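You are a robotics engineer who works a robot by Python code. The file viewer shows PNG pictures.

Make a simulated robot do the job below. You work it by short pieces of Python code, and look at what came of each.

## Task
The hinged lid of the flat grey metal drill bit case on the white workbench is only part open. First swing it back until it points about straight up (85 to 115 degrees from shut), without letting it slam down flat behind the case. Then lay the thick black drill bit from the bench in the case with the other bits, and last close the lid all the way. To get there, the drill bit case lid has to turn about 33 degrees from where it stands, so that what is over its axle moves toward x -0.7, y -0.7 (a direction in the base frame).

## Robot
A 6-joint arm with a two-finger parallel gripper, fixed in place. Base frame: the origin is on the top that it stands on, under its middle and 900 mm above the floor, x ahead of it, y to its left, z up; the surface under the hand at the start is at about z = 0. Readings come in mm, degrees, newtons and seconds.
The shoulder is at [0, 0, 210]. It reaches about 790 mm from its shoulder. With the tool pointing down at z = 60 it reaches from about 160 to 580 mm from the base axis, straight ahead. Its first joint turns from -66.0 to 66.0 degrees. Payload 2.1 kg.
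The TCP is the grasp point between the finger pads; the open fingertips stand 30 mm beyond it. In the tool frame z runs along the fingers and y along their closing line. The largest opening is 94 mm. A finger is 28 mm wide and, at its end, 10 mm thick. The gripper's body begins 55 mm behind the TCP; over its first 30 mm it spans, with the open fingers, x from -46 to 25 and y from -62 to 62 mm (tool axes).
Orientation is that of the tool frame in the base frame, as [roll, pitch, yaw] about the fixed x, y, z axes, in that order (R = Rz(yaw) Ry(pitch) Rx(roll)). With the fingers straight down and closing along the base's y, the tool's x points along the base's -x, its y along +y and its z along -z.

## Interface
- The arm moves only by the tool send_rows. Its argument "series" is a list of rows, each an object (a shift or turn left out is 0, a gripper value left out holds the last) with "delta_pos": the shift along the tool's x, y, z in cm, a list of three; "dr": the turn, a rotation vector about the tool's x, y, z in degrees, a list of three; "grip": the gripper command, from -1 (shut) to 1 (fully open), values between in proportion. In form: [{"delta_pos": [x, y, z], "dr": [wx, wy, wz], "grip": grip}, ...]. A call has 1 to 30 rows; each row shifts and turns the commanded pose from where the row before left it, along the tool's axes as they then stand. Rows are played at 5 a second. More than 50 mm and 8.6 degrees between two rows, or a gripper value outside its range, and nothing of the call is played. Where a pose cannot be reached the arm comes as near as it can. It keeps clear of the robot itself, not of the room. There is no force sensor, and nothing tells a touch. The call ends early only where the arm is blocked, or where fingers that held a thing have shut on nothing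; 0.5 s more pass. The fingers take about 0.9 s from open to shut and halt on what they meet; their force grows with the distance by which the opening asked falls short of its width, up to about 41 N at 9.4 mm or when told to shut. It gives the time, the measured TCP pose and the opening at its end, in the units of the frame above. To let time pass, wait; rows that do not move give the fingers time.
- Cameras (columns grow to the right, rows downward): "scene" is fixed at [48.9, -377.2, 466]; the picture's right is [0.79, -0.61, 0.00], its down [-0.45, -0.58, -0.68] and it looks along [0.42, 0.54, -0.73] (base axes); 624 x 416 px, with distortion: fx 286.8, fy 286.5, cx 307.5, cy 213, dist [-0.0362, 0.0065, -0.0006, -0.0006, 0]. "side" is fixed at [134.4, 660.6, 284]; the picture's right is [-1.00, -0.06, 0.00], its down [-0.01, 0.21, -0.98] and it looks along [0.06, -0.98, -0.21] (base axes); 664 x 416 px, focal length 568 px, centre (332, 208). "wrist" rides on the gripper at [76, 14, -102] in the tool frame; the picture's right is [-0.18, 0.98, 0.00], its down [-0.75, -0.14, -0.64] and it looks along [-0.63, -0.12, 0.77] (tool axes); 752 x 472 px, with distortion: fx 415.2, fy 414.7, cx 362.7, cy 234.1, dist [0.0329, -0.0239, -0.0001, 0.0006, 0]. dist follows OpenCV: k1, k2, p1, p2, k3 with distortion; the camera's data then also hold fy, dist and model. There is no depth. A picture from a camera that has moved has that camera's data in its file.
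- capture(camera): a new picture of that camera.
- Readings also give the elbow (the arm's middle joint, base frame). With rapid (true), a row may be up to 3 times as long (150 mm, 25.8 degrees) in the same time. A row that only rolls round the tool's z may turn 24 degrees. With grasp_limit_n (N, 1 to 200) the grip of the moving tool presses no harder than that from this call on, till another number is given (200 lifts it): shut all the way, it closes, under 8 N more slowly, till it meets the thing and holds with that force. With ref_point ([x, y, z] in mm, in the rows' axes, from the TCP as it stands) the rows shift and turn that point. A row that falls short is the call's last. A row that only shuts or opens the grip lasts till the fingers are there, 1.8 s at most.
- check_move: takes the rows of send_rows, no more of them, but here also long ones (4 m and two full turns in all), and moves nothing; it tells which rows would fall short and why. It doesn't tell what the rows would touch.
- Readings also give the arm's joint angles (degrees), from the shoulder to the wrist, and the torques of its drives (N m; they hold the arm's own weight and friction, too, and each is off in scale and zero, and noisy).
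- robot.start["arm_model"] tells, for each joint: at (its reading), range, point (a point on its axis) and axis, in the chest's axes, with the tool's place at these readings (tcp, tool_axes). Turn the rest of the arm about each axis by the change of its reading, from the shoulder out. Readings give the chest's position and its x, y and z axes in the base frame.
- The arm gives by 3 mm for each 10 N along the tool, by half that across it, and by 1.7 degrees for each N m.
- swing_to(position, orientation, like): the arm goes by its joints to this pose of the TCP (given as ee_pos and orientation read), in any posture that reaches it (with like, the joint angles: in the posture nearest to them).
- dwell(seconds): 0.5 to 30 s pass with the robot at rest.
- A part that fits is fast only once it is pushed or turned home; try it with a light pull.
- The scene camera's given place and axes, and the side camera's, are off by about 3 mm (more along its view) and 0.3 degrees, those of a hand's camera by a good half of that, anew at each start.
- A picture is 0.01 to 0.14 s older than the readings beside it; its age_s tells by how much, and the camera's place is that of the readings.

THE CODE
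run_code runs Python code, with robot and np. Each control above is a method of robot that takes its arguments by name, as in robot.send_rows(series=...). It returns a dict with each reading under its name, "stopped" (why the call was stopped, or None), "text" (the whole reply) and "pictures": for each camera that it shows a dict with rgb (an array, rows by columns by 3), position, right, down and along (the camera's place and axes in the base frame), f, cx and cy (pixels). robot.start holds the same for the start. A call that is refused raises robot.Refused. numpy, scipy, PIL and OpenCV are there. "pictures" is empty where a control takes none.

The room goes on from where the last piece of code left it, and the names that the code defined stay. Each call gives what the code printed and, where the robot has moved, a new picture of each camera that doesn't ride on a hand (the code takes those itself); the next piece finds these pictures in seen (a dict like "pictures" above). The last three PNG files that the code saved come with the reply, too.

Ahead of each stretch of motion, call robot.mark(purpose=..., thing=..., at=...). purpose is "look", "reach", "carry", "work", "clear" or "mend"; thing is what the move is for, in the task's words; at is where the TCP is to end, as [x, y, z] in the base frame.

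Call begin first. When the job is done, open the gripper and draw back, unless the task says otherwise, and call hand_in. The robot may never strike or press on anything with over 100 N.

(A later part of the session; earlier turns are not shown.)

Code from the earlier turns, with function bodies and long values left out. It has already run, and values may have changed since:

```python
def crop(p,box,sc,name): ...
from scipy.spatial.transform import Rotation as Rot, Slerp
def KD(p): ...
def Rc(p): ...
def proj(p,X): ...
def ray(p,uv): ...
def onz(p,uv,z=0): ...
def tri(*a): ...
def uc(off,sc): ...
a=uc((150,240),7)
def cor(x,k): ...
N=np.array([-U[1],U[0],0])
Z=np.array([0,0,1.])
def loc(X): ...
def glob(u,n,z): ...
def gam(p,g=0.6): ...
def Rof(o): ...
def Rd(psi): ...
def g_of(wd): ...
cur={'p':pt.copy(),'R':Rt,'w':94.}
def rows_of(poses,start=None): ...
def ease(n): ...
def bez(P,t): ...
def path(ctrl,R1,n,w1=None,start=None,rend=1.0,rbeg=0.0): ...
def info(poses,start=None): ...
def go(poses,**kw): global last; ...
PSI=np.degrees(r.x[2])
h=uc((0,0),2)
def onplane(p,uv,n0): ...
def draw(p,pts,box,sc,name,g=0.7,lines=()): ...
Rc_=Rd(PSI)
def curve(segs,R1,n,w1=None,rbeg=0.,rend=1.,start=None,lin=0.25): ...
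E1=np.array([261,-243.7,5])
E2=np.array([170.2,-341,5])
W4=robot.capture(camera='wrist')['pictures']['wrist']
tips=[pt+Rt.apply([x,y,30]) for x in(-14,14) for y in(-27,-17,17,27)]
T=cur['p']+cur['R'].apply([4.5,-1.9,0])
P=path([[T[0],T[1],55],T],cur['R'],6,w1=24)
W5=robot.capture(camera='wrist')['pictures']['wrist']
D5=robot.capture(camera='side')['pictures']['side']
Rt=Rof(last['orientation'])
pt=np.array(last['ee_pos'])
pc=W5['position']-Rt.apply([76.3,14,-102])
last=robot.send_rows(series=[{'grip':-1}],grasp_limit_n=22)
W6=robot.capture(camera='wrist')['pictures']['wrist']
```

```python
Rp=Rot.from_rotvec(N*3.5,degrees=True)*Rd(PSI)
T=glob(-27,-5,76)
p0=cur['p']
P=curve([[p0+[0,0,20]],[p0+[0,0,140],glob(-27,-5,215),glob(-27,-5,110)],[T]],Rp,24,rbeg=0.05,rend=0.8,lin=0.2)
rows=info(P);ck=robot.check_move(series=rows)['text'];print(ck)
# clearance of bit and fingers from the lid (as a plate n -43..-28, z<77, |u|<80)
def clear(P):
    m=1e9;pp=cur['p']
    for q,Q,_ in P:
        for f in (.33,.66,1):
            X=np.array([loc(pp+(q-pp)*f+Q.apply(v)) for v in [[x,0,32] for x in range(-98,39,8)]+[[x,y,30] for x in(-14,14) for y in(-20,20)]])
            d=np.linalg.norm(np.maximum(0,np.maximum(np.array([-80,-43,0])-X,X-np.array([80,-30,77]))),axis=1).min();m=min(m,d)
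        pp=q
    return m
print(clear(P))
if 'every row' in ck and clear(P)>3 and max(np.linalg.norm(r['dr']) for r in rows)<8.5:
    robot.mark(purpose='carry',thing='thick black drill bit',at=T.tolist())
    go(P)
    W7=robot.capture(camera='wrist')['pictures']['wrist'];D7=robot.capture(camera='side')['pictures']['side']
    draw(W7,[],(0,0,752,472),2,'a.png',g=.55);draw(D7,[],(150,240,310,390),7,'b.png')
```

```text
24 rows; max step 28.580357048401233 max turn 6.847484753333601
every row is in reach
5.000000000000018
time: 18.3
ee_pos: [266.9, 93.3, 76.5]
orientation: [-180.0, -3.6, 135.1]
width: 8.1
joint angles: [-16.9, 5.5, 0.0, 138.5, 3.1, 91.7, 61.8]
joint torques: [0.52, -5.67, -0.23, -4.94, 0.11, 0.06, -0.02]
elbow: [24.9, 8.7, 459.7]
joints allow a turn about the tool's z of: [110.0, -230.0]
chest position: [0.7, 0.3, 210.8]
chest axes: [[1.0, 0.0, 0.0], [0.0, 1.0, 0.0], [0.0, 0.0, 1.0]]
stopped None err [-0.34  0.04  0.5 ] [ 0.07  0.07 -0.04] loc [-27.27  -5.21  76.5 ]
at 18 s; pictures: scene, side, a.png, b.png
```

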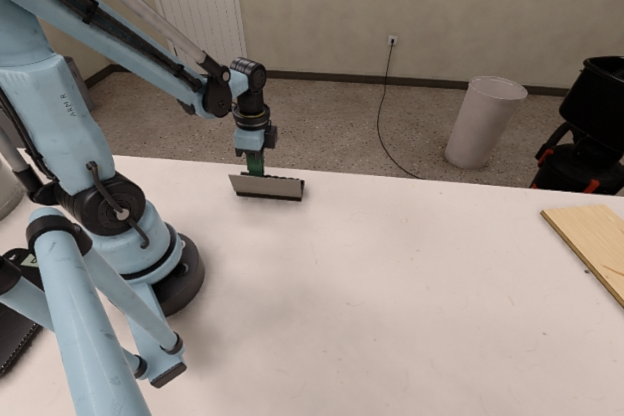

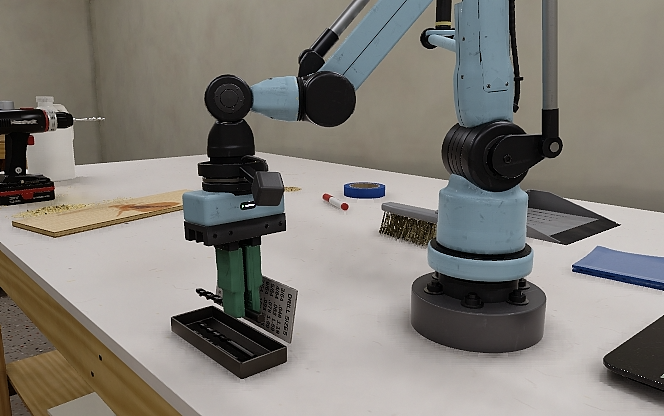

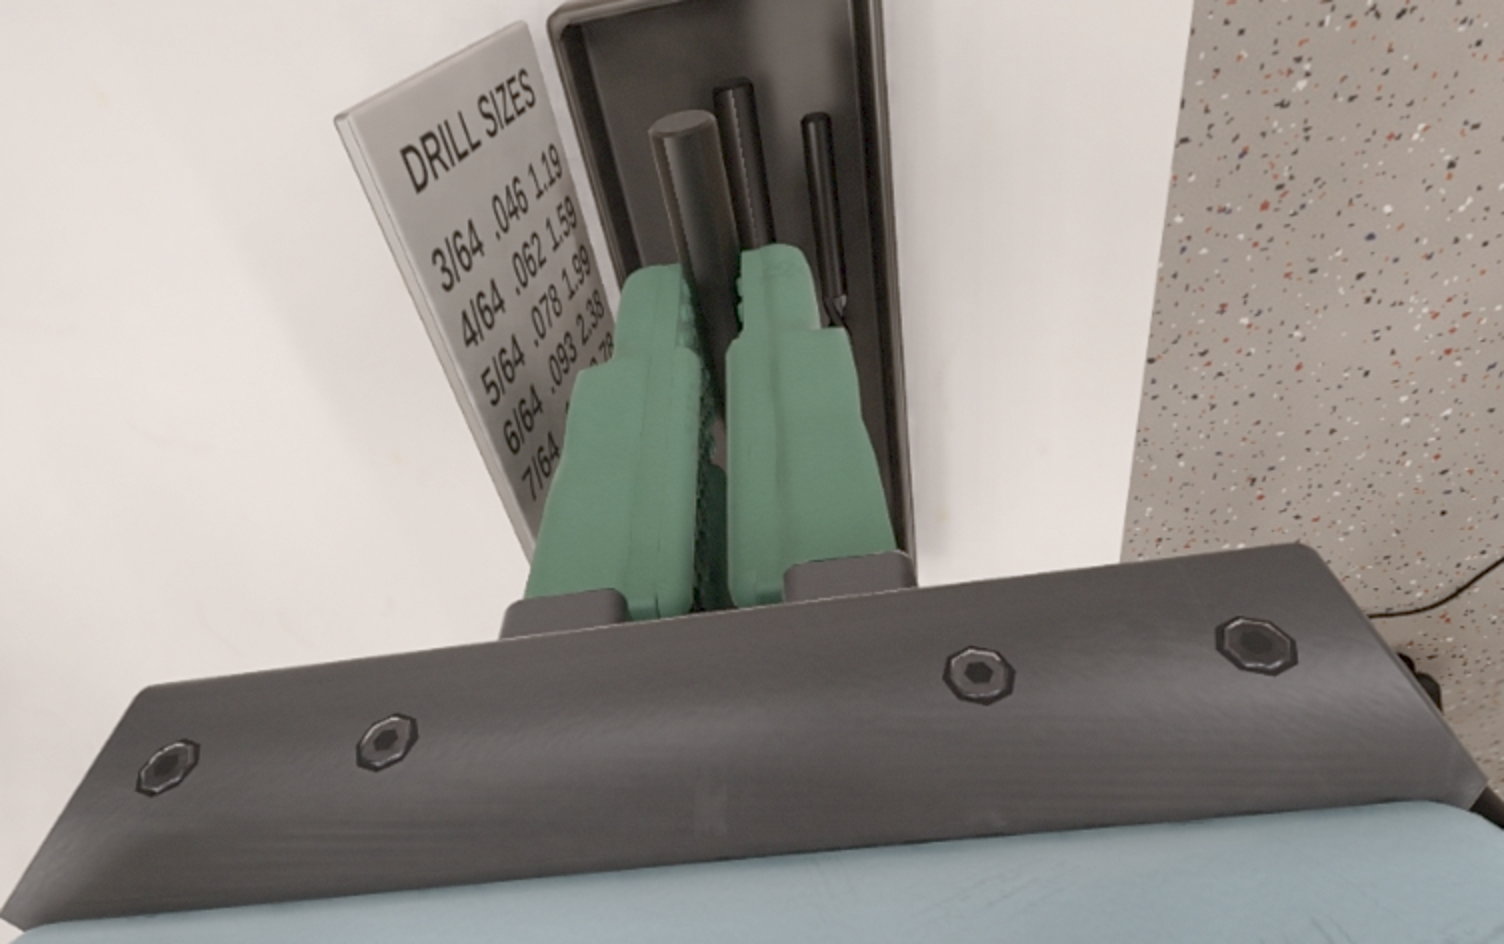

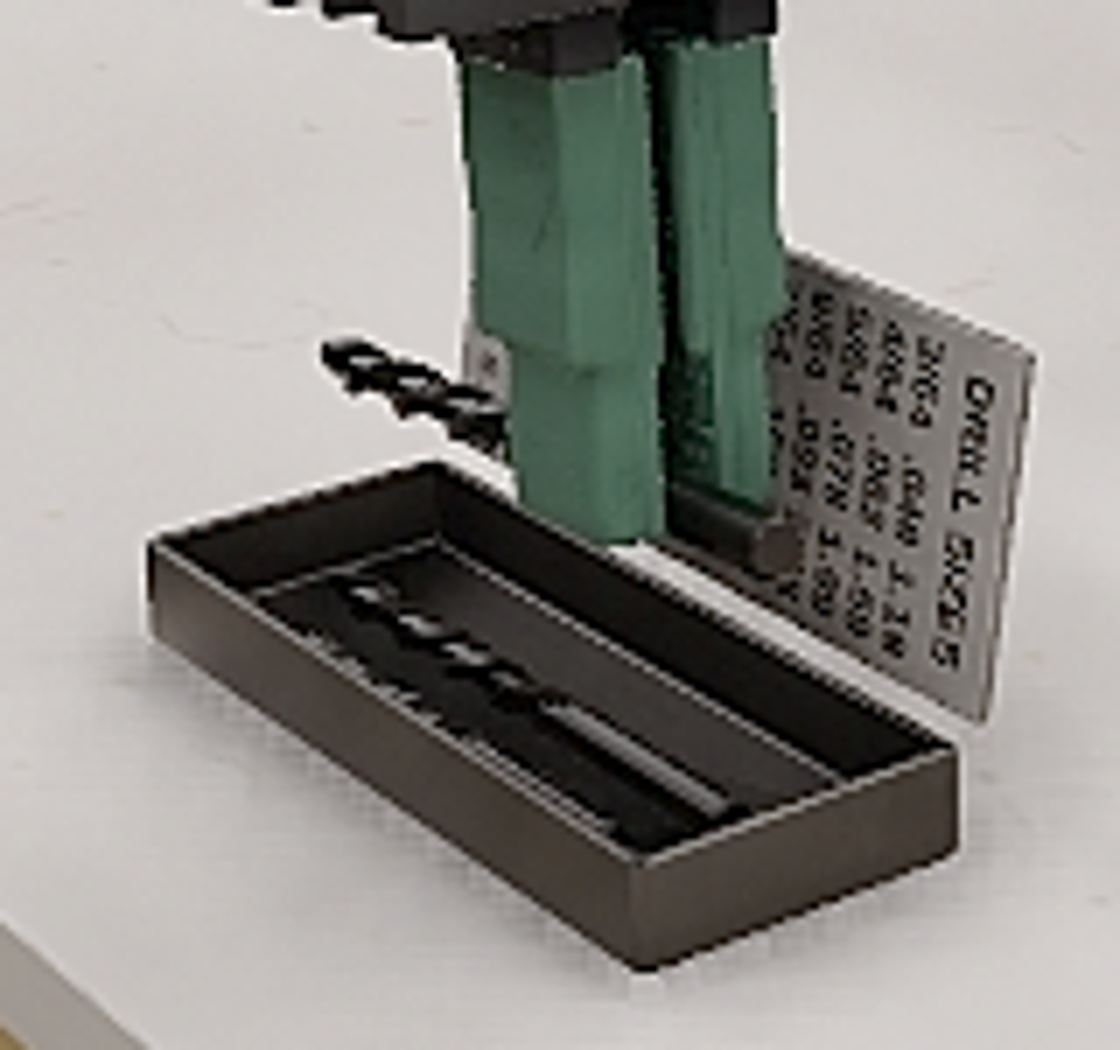

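```python
Rt=Rof(last['orientation']);pt=np.array(last['ee_pos']);pc=W7['position']-Rt.apply([76.3,14,-102]);print('tcp by cam',loc(pc),'cmd',loc(cur['p']))
for nm,q,z in [('back out',(547,20),17),('back in',(556,22),17),('back out',(618,286),17),('back in',(626,282),17),('end in',(600,3),17),('floor corner',(583,25),1.5),('back floor',(641,265),1.5),('front out',(884,5),17),('front out',(914,550),17),('b8l',(713,90),5),('b8r',(752,82),5),('b8r',(776,240),5),('lid top',(334,122),76),('lid top in',(349,118),76),('lid hinge',(526,22),19),('held end',(682,124),51.5)]:
    print(nm,loc(onz(W7,h(*q),z)))
for nm,q in [('held shank',(778,545)),('held tip',(328,345))]:
    for n0 in(-5,-7,-9): print(nm,loc(onplane(D7,a(*q),n0)))
for nm,q in [('b8 shank',(725,812)),('b8 tip',(340,583))]:
    for n0 in(2,0,-2): print(nm,loc(onplane(D7,a(*q),n0)))
for q in [(440,457),(960,738),(150,541),(640,864)]: print('rim',loc(onz(D7,a(*q),17)))
print([loc(x) if i==0 else x for i,x in enumerate(tri((W7,h(682,124)),(D7,a(778,545))))])
print([loc(x) if i==0 else x for i,x in enumerate(tri((W7,h(732,84)),(D7,a(725,812))))])
print([loc(x) if i==0 else x for i,x in enumerate(tri((W7,h(544,5)),(D7,a(960,738))))])
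draw(seen['scene'],[],(215,145,325,220),10,'a.png')
```

```text
tcp by cam [-26.37  -4.38  76.31] cmd [-27.  -5.  76.]
back out [-78.73 -27.64  17.  ]
back in [-78.14 -26.17  17.  ]
back out [-27.92 -28.45  17.  ]
back in [-28.5  -26.53  17.  ]
end in [-79.56 -17.69  17.  ]
floor corner [-75.02 -24.52   1.5 ]
back floor [-25.59 -25.46   1.5 ]
front out [-70.12  30.97  17.  ]
front out [59.18 29.53 17.  ]
b8l [-59.74  -1.76   5.  ]
b8r [-59.76   6.08   5.  ]
b8r [-27.19   5.97   5.  ]
lid top [-79.02 -43.42  76.  ]
lid top in [-79.12 -41.41  76.  ]
lid hinge [-79.31 -30.91  19.  ]
held end [-65.48  -4.26  51.5 ]
held shank [-63.26  -5.    51.66]
held shank [-60.29  -7.    50.15]
held shank [-57.32  -9.    48.64]
held tip [72.56 -5.   45.27]
held tip [76.41 -7.   43.73]
held tip [80.26 -9.   42.18]
b8 shank [-57.66   2.     9.41]
b8 shank [-54.58   0.     7.59]
b8 shank [-51.5   -2.     5.77]
b8 tip [59.28  2.    7.81]
b8 tip [63.13 -0.    5.97]
b8 tip [66.98 -2.    4.14]
rim [ 77.86 -28.45  17.  ]
rim [-73.82 -29.71  17.  ]
rim [77.01 27.51 17.  ]
rim [-75.77  28.18  17.  ]
[array([-65.56,  -3.86,  52.71]), [0.3, 0.3]]
[array([-60.83,   3.07,  10.94]), [0.8, 0.8]]
[array([-80.89, -25.67,  21.04]), [1.0, 1.0]]
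at 18 s; pictures: a.png
```

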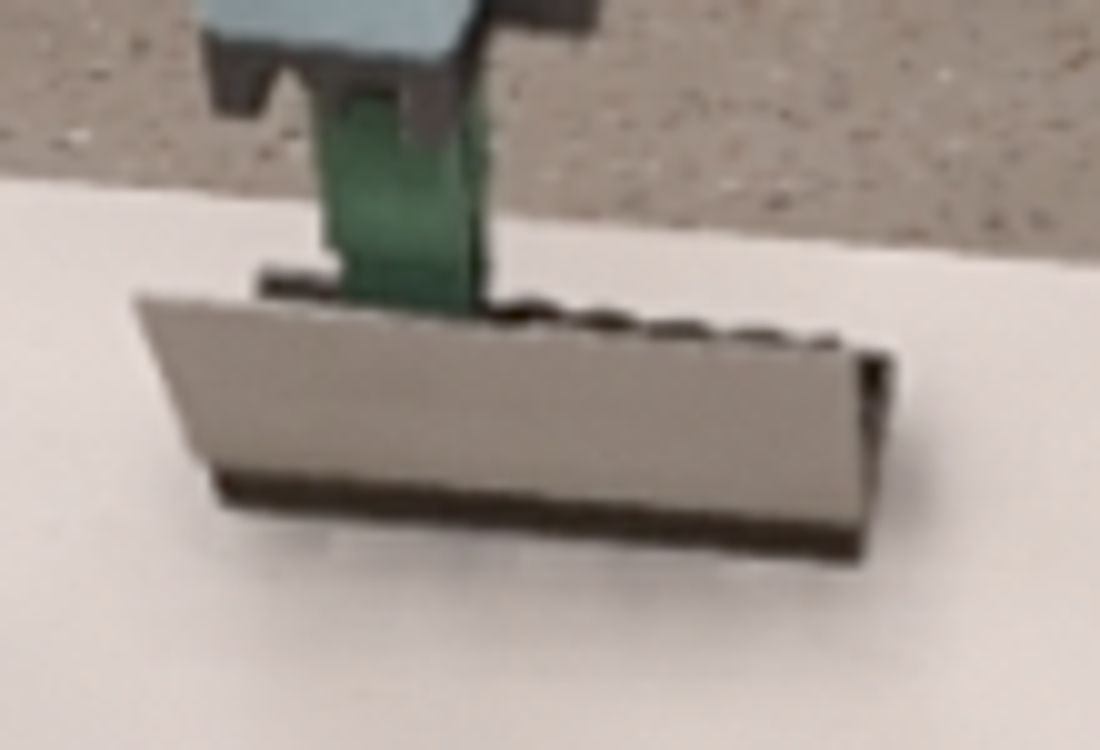

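```python
Rp=Rot.from_rotvec(N*4.5,degrees=True)*Rd(PSI-0.2)
T=glob(-29,-8.0,41.8)
P=path([glob(-29,-8,62),glob(-29,-8,52),T],Rp,8);info(P)
robot.mark(purpose='carry',thing='thick black drill bit',at=T.tolist())
go(P)
W8=robot.capture(camera='wrist')['pictures']['wrist'];D8=robot.capture(camera='side')['pictures']['side']
draw(W8,[],(150,0,550,330),3,'a.png',g=.55);draw(D8,[],(150,240,310,390),7,'b.png')
```

```text
8 rows; max step 5.608360464643237 max turn 0.16631559435042004
time: 20.2
ee_pos: [265.6, 92.2, 42.4]
orientation: [-179.9, -4.0, 135.1]
width: 8.1
joint angles: [-16.7, 13.7, 0.0, 149.4, 3.5, 92.0, 61.6]
joint torques: [0.3, -6.2, -0.25, -3.8, 0.08, -0.01, 0.0]
elbow: [57.8, 14.8, 451.5]
joints allow a turn about the tool's z of: [110.0, -230.0]
chest position: [0.7, 0.3, 210.8]
chest axes: [[1.0, 0.0, 0.0], [0.0, 1.0, 0.0], [0.0, 0.0, 1.0]]
stopped None err [ 1.9  -0.34  0.6 ] [-0.41 -0.29  0.17] loc [-27.41  -6.9   42.4 ]
at 20 s; pictures: scene, side, a.png, b.png
```

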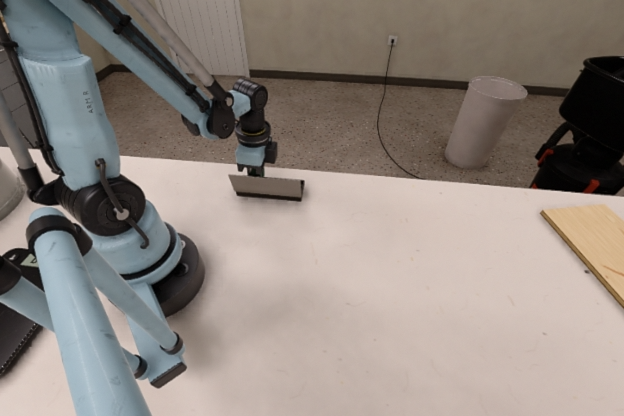

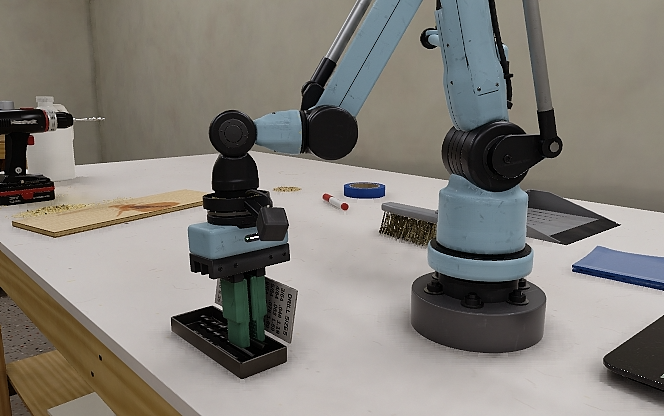

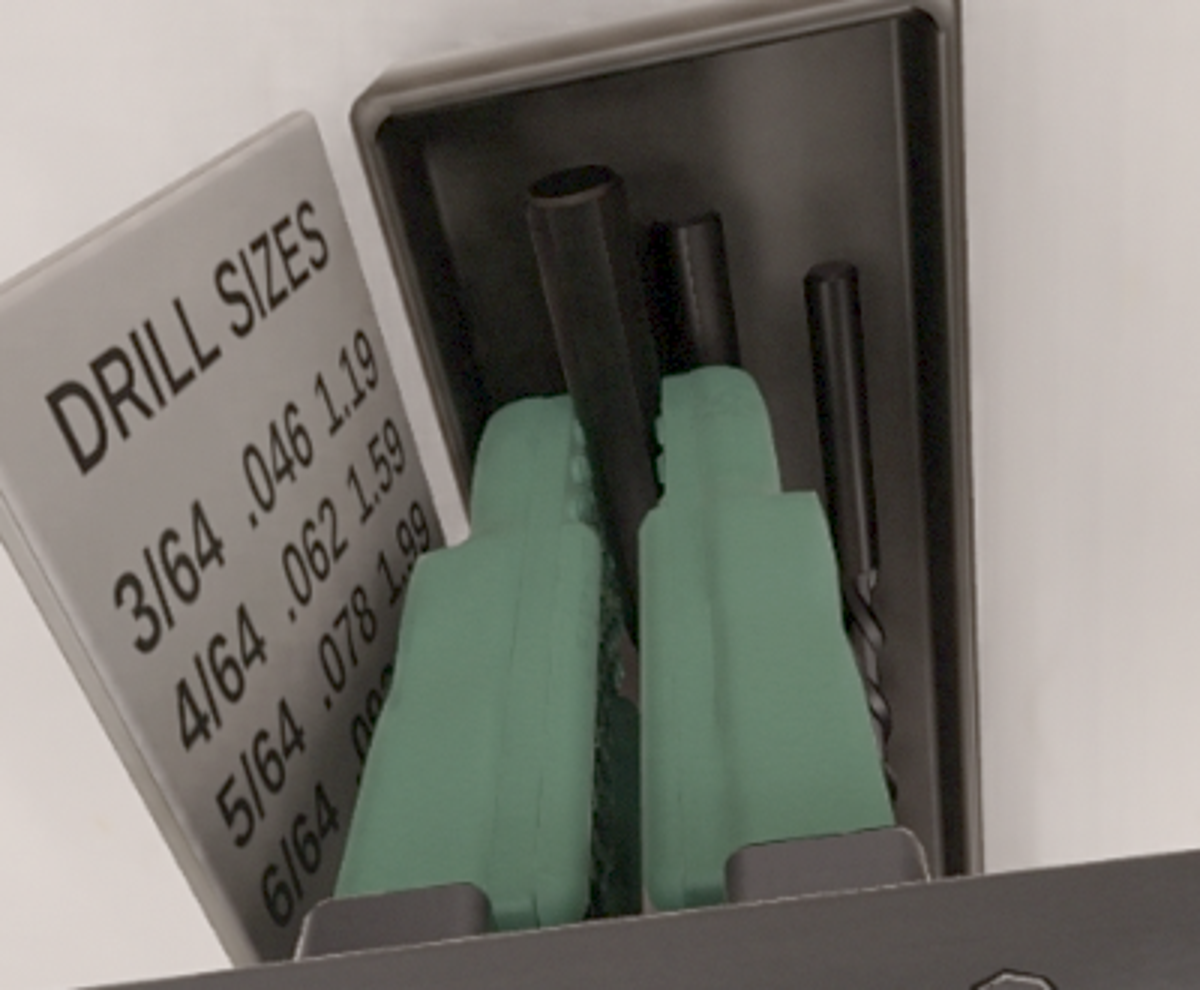

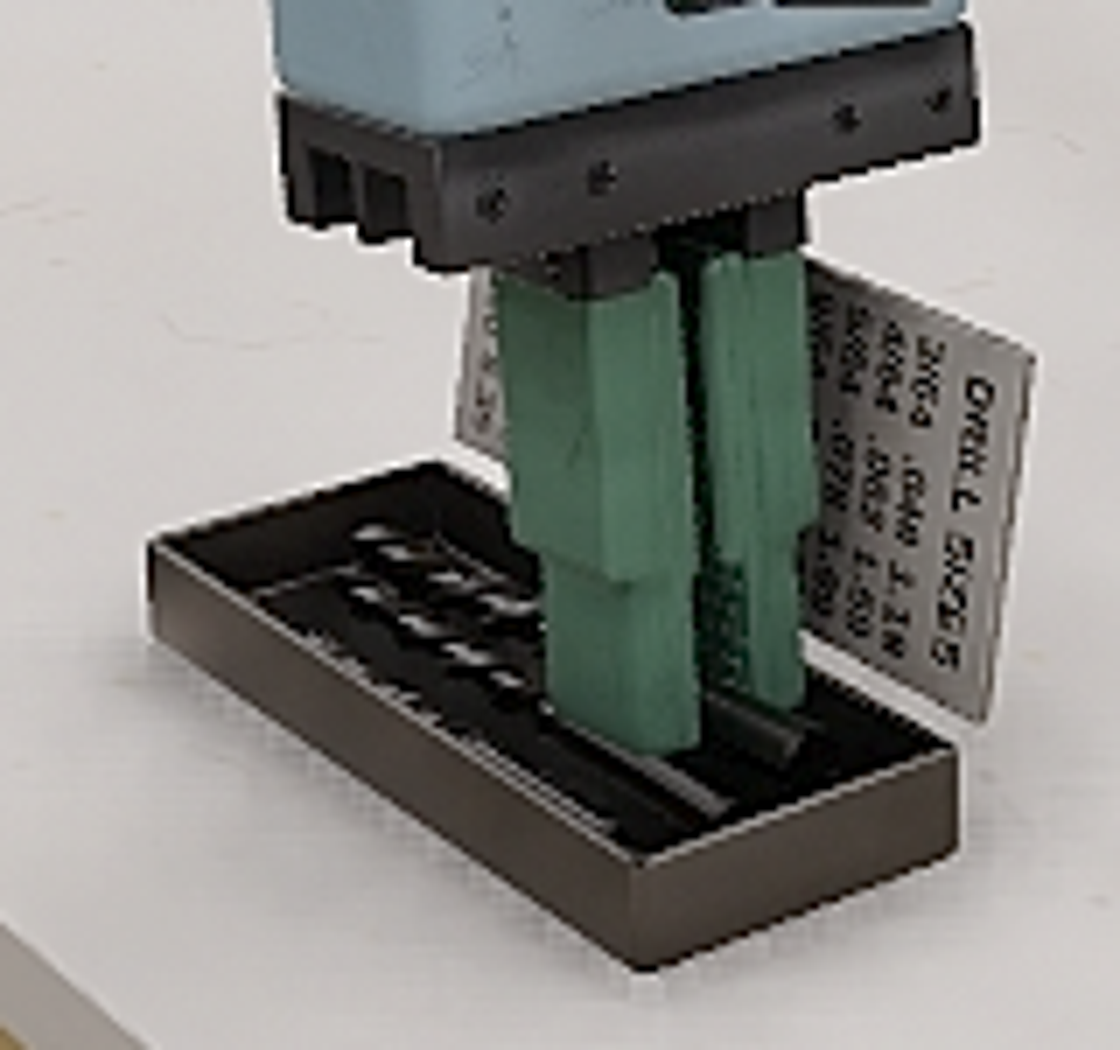

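```python
robot.mark(purpose='clear',thing='thick black drill bit',at=cur['p'].tolist())
last=robot.send_rows(series=[{'grip':g_of(13)}]);cur['w']=13.
print(last['text'])
W9=robot.capture(camera='wrist')['pictures']['wrist'];D9=robot.capture(camera='side')['pictures']['side']
draw(W9,[],(150,0,550,330),3,'a.png',g=.5);draw(D9,[],(150,240,310,390),7,'b.png',g=.55)
```

```text
time: 21.0
ee_pos: [265.8, 92.0, 42.4]
orientation: [-179.9, -4.5, 135.1]
width: 13.3
joint angles: [-16.4, 13.9, 0.0, 149.3, 3.9, 92.2, 61.3]
joint torques: [0.96, -5.71, -0.32, -3.45, 0.16, 0.05, -0.04]
elbow: [55.0, 17.6, 452.2]
joints allow a turn about the tool's z of: [110.0, -230.0]
chest position: [0.7, 0.3, 210.8]
chest axes: [[1.0, 0.0, 0.0], [0.0, 1.0, 0.0], [0.0, 0.0, 1.0]]
at 21 s; pictures: scene, side, a.png, b.png
```

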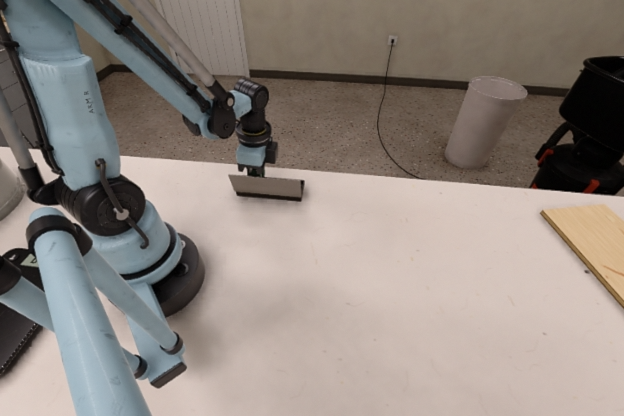

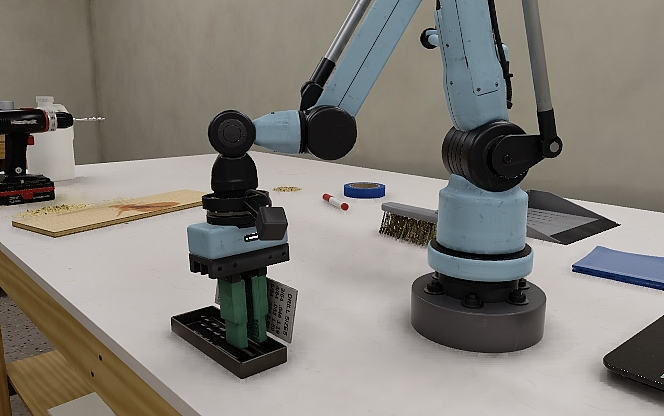

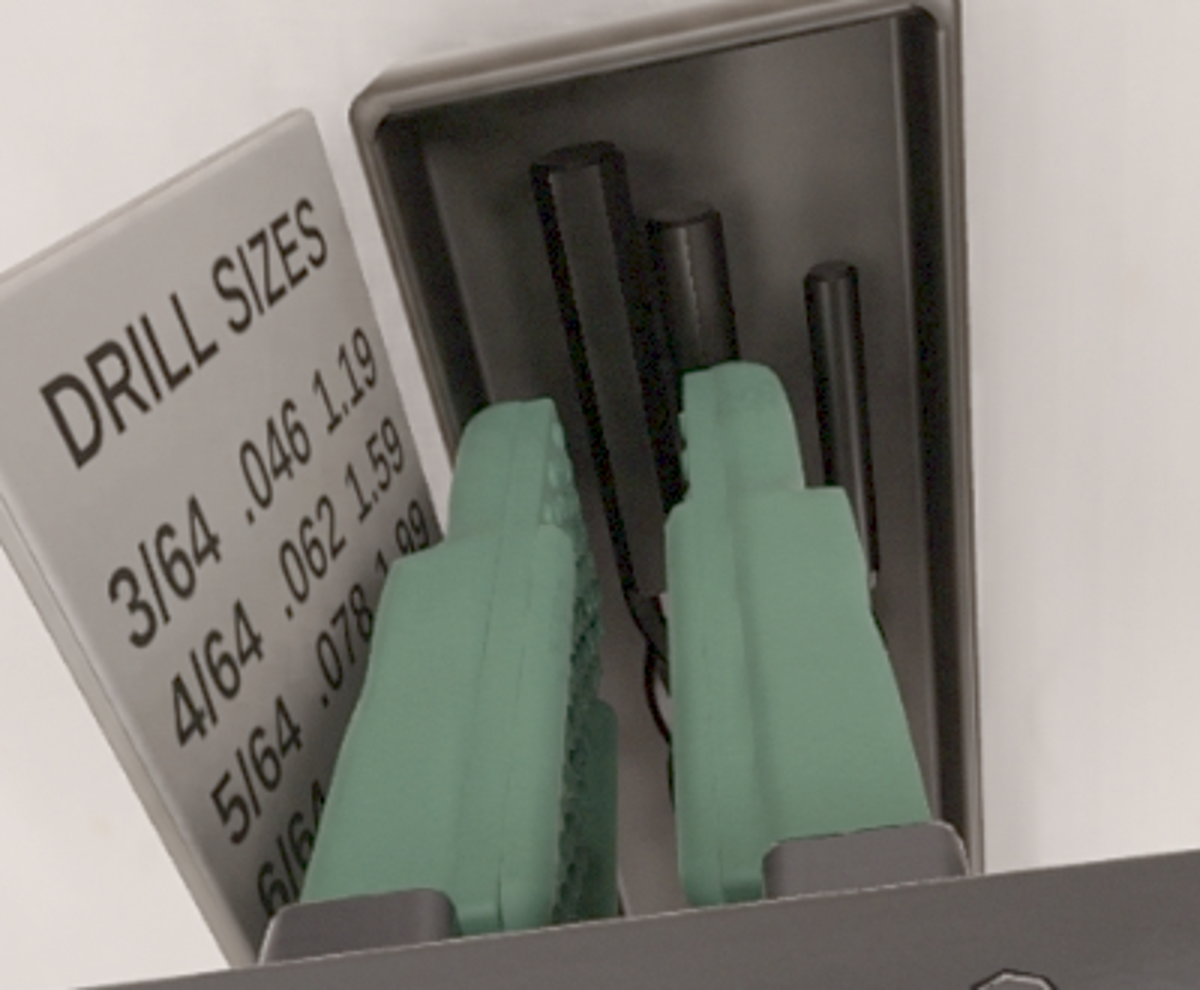

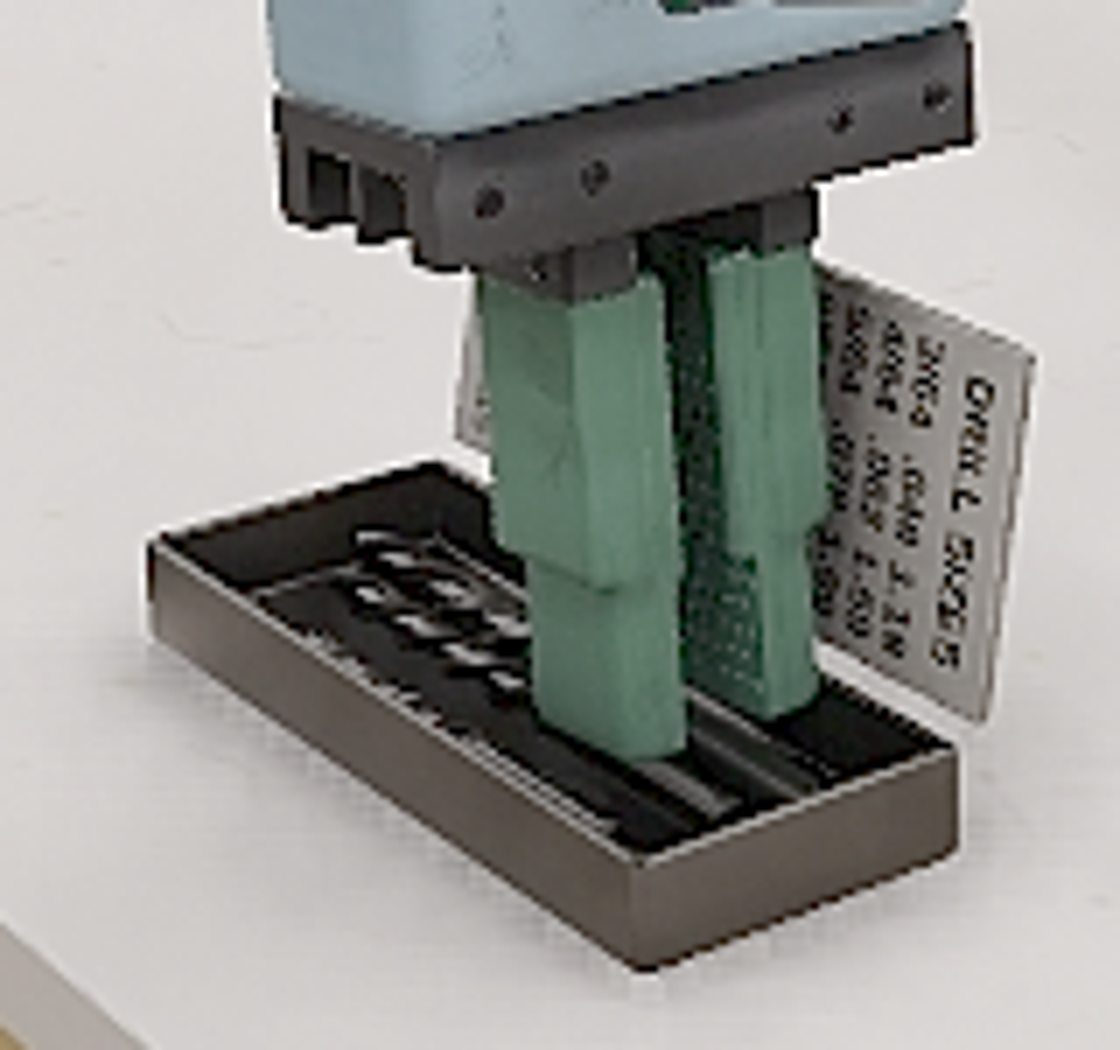

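```python
T=glob(0,-40.5,92.5)
P=curve([[glob(-28,-6,60),glob(-26,-6,92)],[glob(-22,-6,135),glob(0,-40.5,140),glob(0,-40.5,110)],[T]],Rc_,15,w1=18,rbeg=0.2,rend=0.7,lin=0.35)
rows=info(P)
m=1e9;pp=cur['p']
lid=np.array([[-31.5+r_*np.cos(np.radians(99.5)),17+r_*np.sin(np.radians(99.5))] for r_ in np.linspace(2,60,59)])
for q,Q,wd in P:
    for f in(.25,.5,.75,1):
        X=np.array([loc(pp+(q-pp)*f+Q.apply([0,sg*(wd/2+y),z])) for sg in(-1,1) for y,z in[(0,30),(5,30),(11,30),(0,20),(16,2),(16,-20)]])[:,1:]
        m=min(m,np.linalg.norm(X[:,None]-lid[None],axis=2).min())
    pp=q
print('clear',m)
if m>5:
    robot.mark(purpose='reach',thing='drill bit case lid',at=T.tolist())
    go(P)
    W10=robot.capture(camera='wrist')['pictures']['wrist'];D10=robot.capture(camera='side')['pictures']['side']
    draw(W10,[],(200,0,600,330),3,'a.png',g=.5);draw(D10,[],(150,240,310,390),7,'b.png',g=.55)
```

```text
15 rows; max step 12.847529284240519 max turn 0.7949168727883729
clear 5.072868650572947
time: 24.5
ee_pos: [262.4, 47.8, 92.6]
orientation: [180.0, 0.1, 135.1]
width: 17.3
joint angles: [-10.5, -3.8, 0.0, 133.0, -0.1, 89.9, 55.4]
joint torques: [0.63, -4.24, -0.36, -4.52, 0.06, 0.02, 0.0]
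elbow: [-15.4, -1.5, 459.1]
joints allow a turn about the tool's z of: [110.0, -220.0]
chest position: [0.7, 0.3, 210.8]
chest axes: [[1.0, 0.0, 0.0], [0.0, 1.0, 0.0], [0.0, 0.0, 1.0]]
stopped None err [ 1.07 -1.25  0.1 ] [-0.07 -0.07 -0.04] loc [  1.64 -40.63  92.6 ]
at 24 s; pictures: scene, side, a.png, b.png
```

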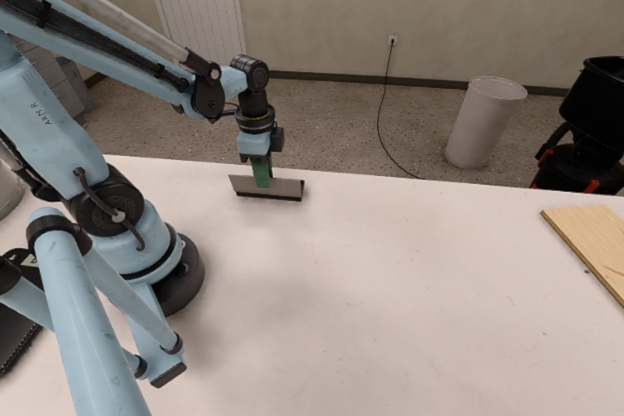

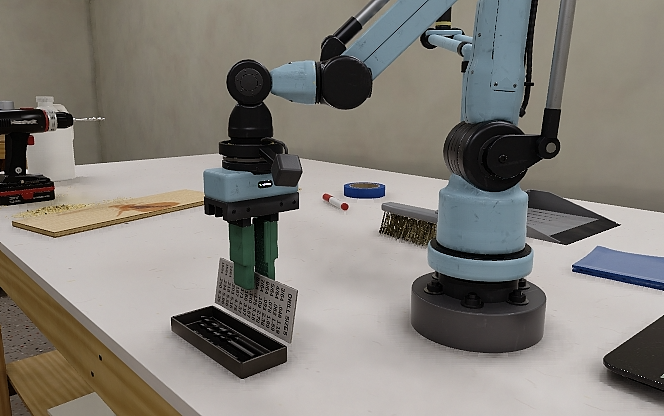

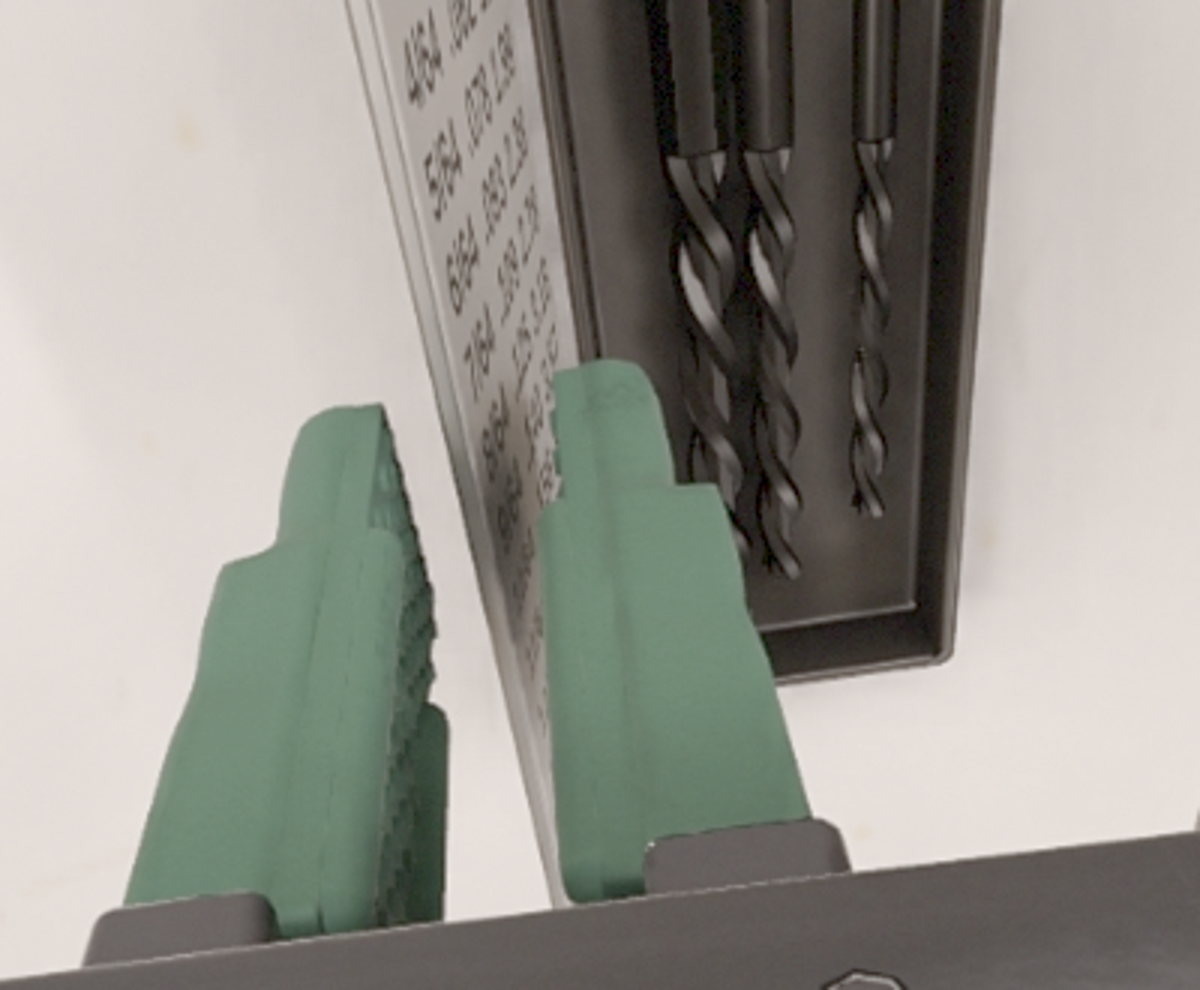

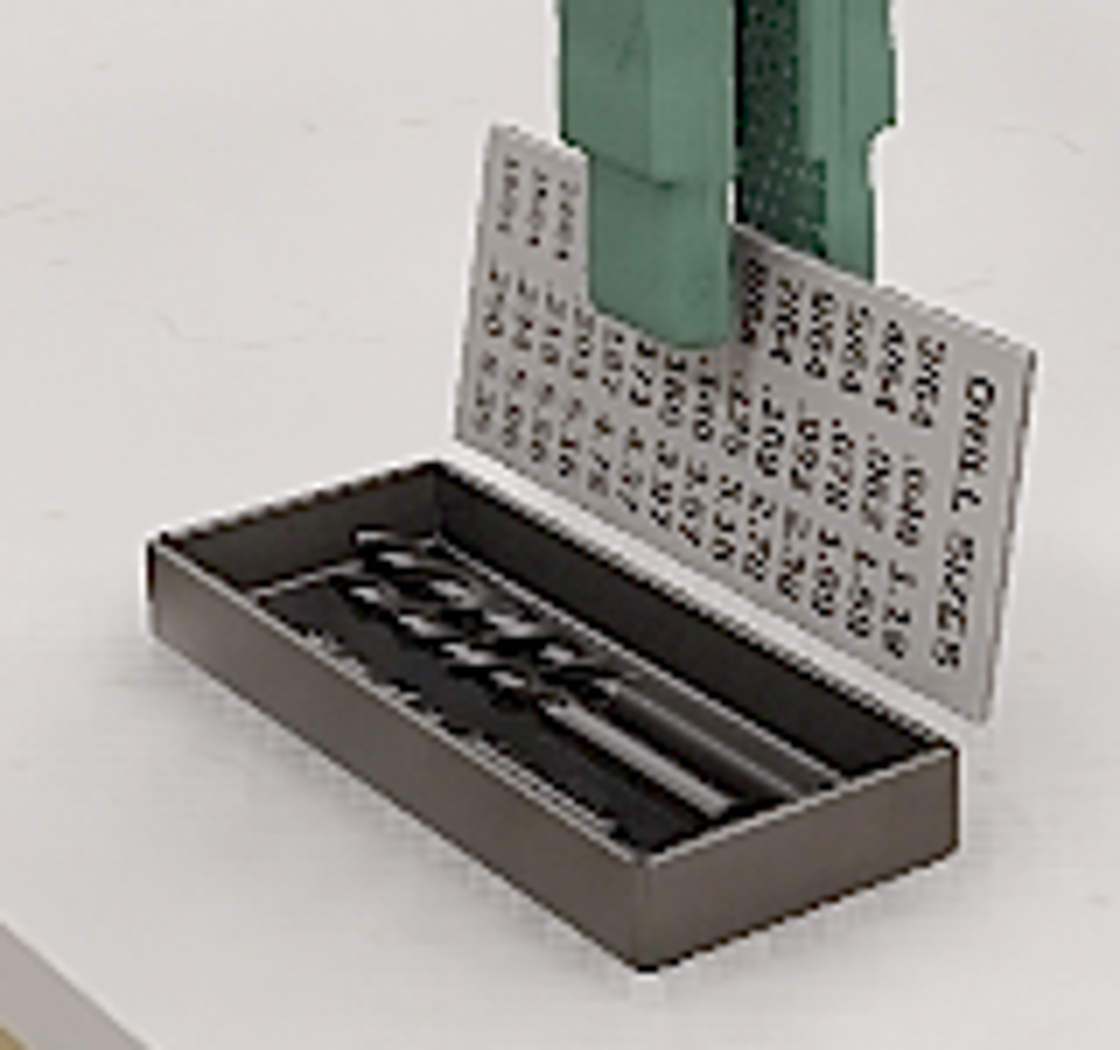

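```python
def tcp_at(th,r_=47.):
    t=np.radians(th);return glob(0,-30.5+r_*np.cos(t)-2*np.sin(t)+8.7,17+r_*np.sin(t)+2*np.cos(t)+30)
P=[(tcp_at(111+(20-111)*f)+Z*2.3*(1-f)**4,Rc_,None) for f in ease(14)]
info(P);print([loc(q[0])[1:] for q in P])
robot.mark(purpose='work',thing='drill bit case lid',at=P[-1][0].tolist())
go(P)
W11=robot.capture(camera='wrist')['pictures']['wrist'];D11=robot.capture(camera='side')['pictures']['side']
draw(W11,[],(100,0,500,330),3,'a.png',g=.7);draw(D11,[],(150,240,310,390),7,'b.png',g=.7)
```

```text
14 rows; max step 7.074260475673114 max turn 6.173195731844473e-17
[array([-38.12,  93.12]), array([-34.46,  93.91]), array([-29.67,  94.57]), array([-23.94,  94.81]), array([-17.55,  94.36]), array([-10.82,  93.03]), array([-4.13, 90.74]), array([ 2.17, 87.54]), array([ 7.77, 83.61]), array([12.46, 79.25]), array([16.14, 74.82]), array([18.83, 70.71]), array([20.63, 67.31]), array([21.68, 64.95])]
time: 27.6
ee_pos: [306.1, 91.3, 64.9]
orientation: [180.0, 0.1, 135.1]
width: 17.3
joint angles: [-16.8, 13.5, 0.0, 140.1, -0.1, 89.9, 61.7]
joint torques: [0.34, -6.55, -0.3, -4.19, 0.1, 0.0, 0.0]
elbow: [57.4, 16.8, 453.6]
joints allow a turn about the tool's z of: [110.0, -230.0]
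chest position: [0.7, 0.3, 210.8]
chest axes: [[1.0, 0.0, 0.0], [0.0, 1.0, 0.0], [0.0, 0.0, 1.0]]
stopped None err [ 0.9  -1.82 -0.05] [-0.07 -0.07 -0.04] loc [ 1.93 21.03 64.9 ]
at 28 s; pictures: scene, side, a.png, b.png
```

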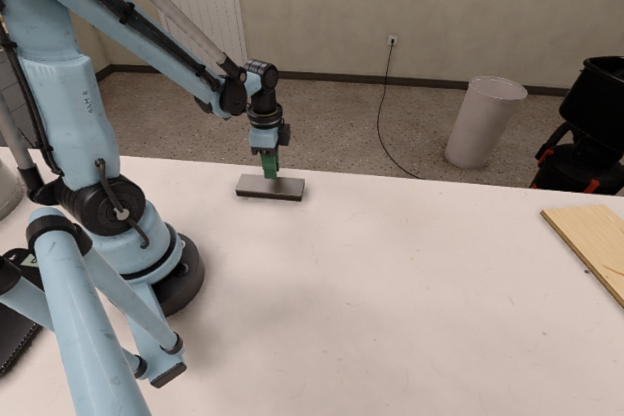

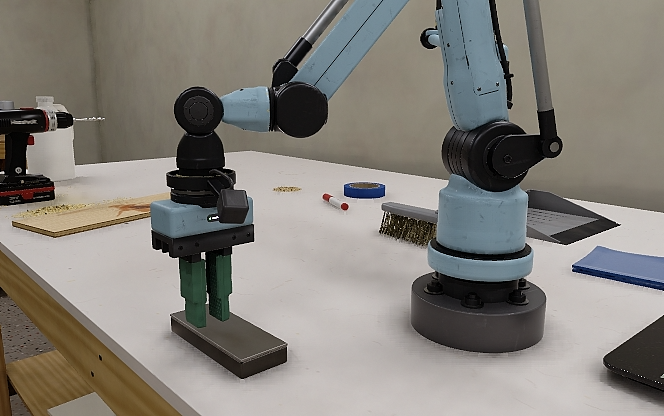

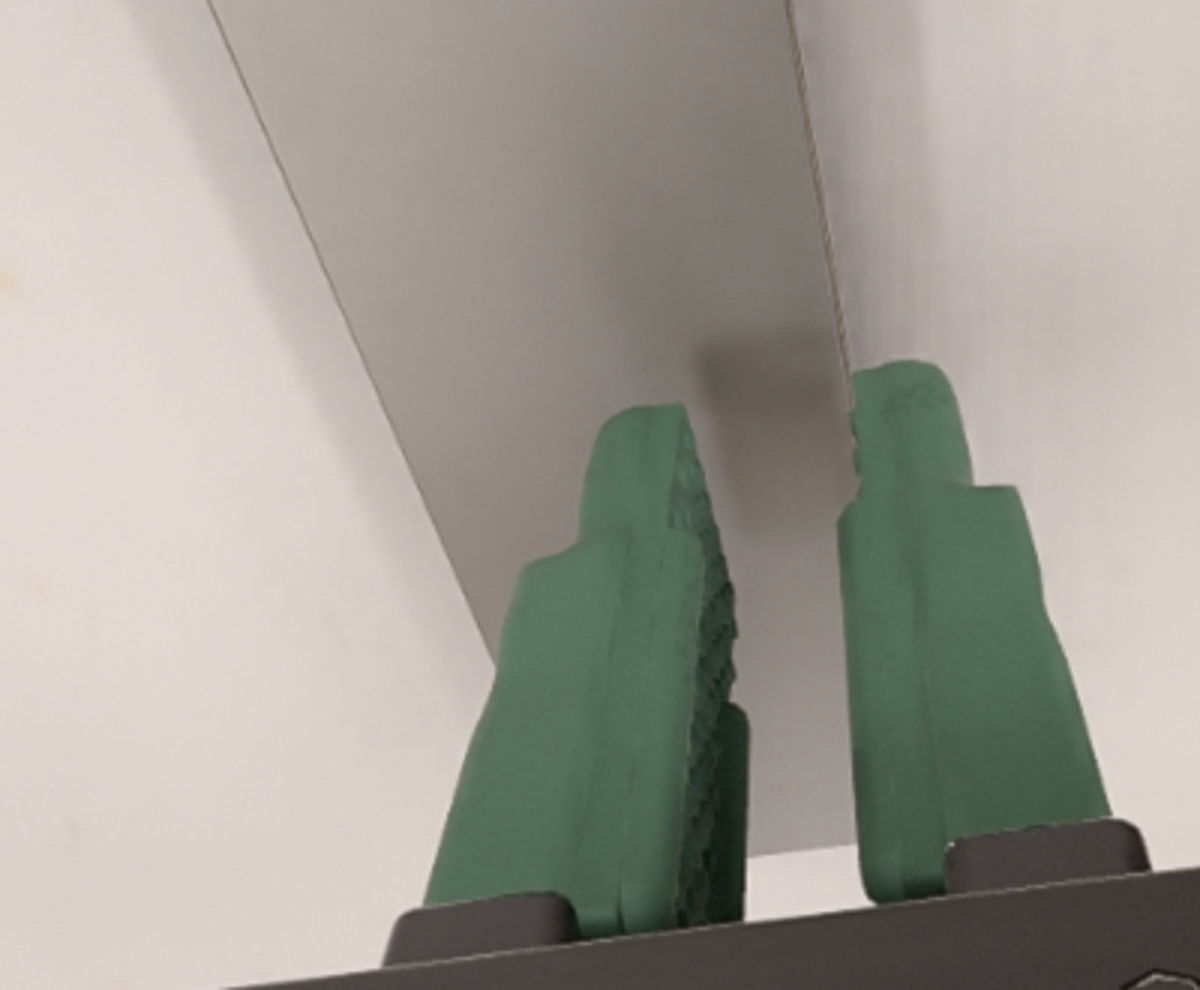

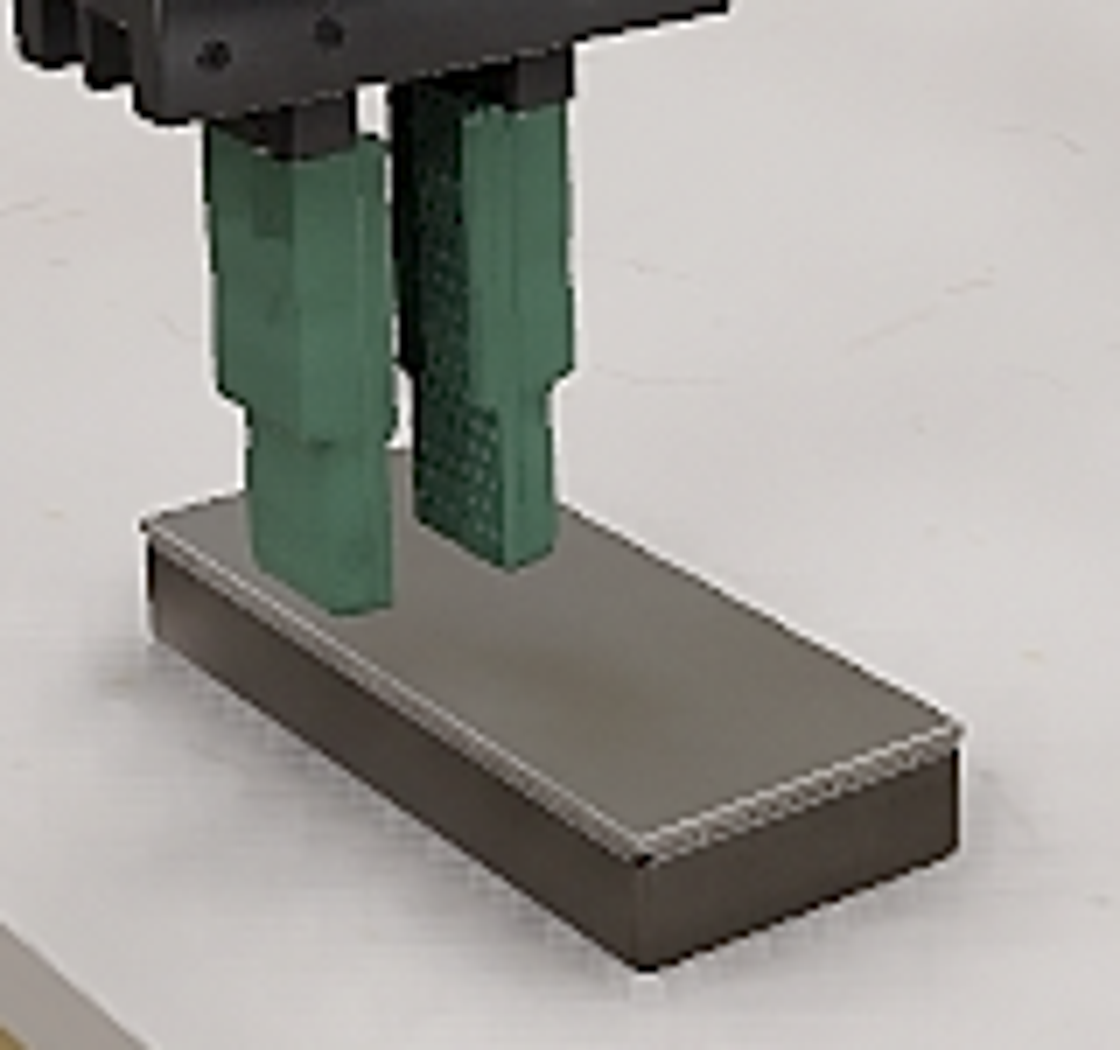

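```python
ims=[robot.capture(camera='side')['pictures']['side']['rgb'].astype(float) for _ in range(4)]
DA={**D11,'rgb':np.mean(ims,0).astype('uint8')}
def hgt(top,bot):
    B=onz(DA,a(*bot),0);o,d=ray(DA,a(*top));t=np.linalg.norm((B-o)[:2])/np.linalg.norm(d[:2]);return (o+d*t)[2]
print('front near',hgt((640,840),(645,975)),'rim',hgt((640,862),(645,975)))
print('back near',hgt((963,722),(960,850)),'rim',hgt((960,740),(960,850)))
print('front far',hgt((142,523),(150,635)),'rim',hgt((150,541),(150,635)))
draw(DA,[],(215,325,295,385),15,'a.png',g=.8)
```

```text
front near 20.771469194054646 rim 17.41841835689911
back near 20.800858494147008 rim 17.909531174992935
front far 20.311807239789914 rim 16.931223527780503
at 28 s; pictures: a.png
```

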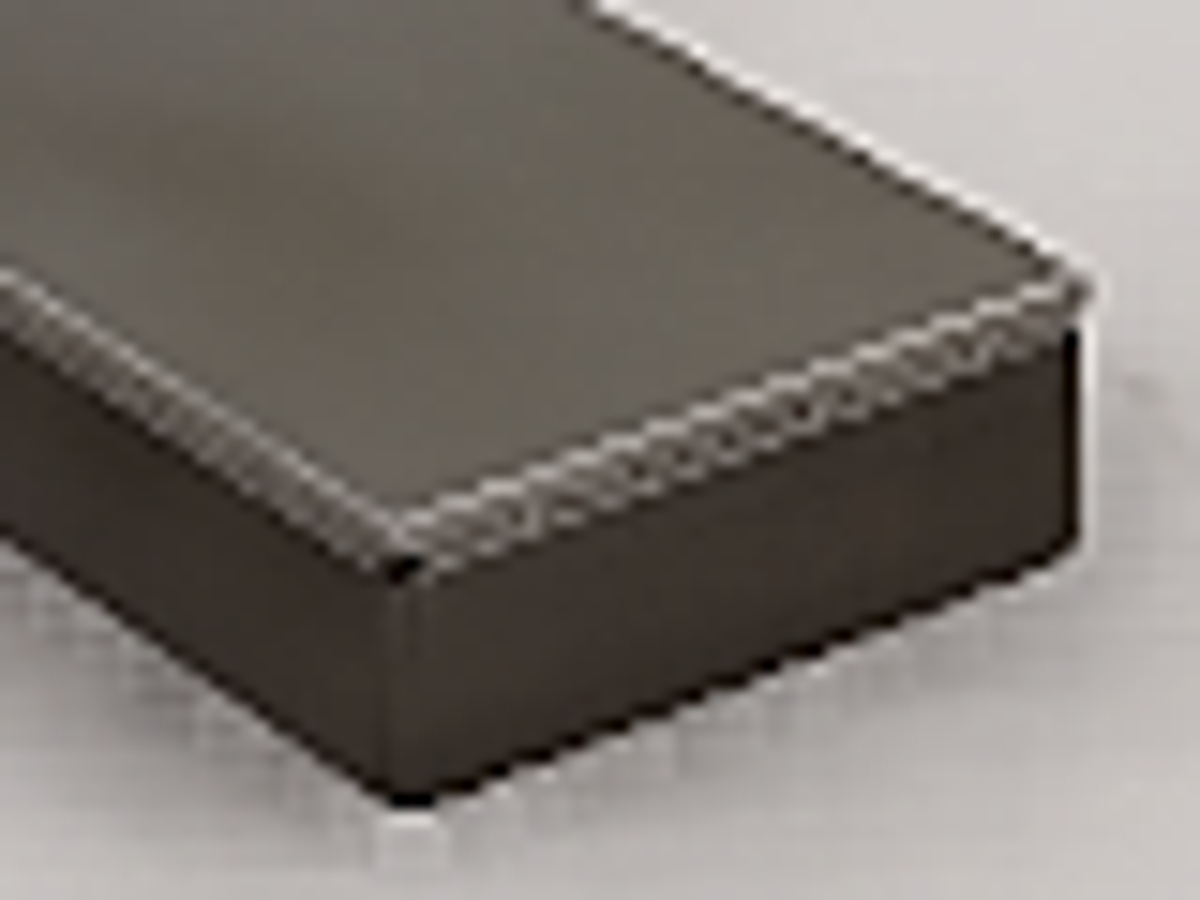

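```python
T=glob(0,15,185)
P=path([T],Rc_,7,w1=94);info(P)
robot.mark(purpose='clear',thing='drill bit case lid',at=T.tolist())
go(P,grasp_limit_n=200)
D12=robot.capture(camera='side')['pictures']['side']
draw(D12,[],(150,270,310,390),7,'a.png',g=.8)
```

```text
7 rows; max step 22.644176672081326 max turn 0.0
time: 29.5
ee_pos: [301.0, 87.1, 185.4]
orientation: [179.9, 0.2, 135.2]
width: 93.5
joint angles: [-16.2, -5.7, 0.0, 108.1, 0.0, 89.9, 61.0]
joint torques: [0.39, -4.77, -0.42, -5.66, 0.04, 0.08, 0.03]
elbow: [-22.8, -4.1, 460.9]
joints allow a turn about the tool's z of: [110.0, -230.0]
chest position: [0.7, 0.3, 210.8]
chest axes: [[1.0, 0.0, 0.0], [0.0, 1.0, 0.0], [0.0, 0.0, 1.0]]
stopped None err [ 0.52 -1.29  0.4 ] [-0.07 -0.21  0.06] loc [  1.28  14.45 185.4 ]
at 29 s; pictures: scene, side, a.png
```

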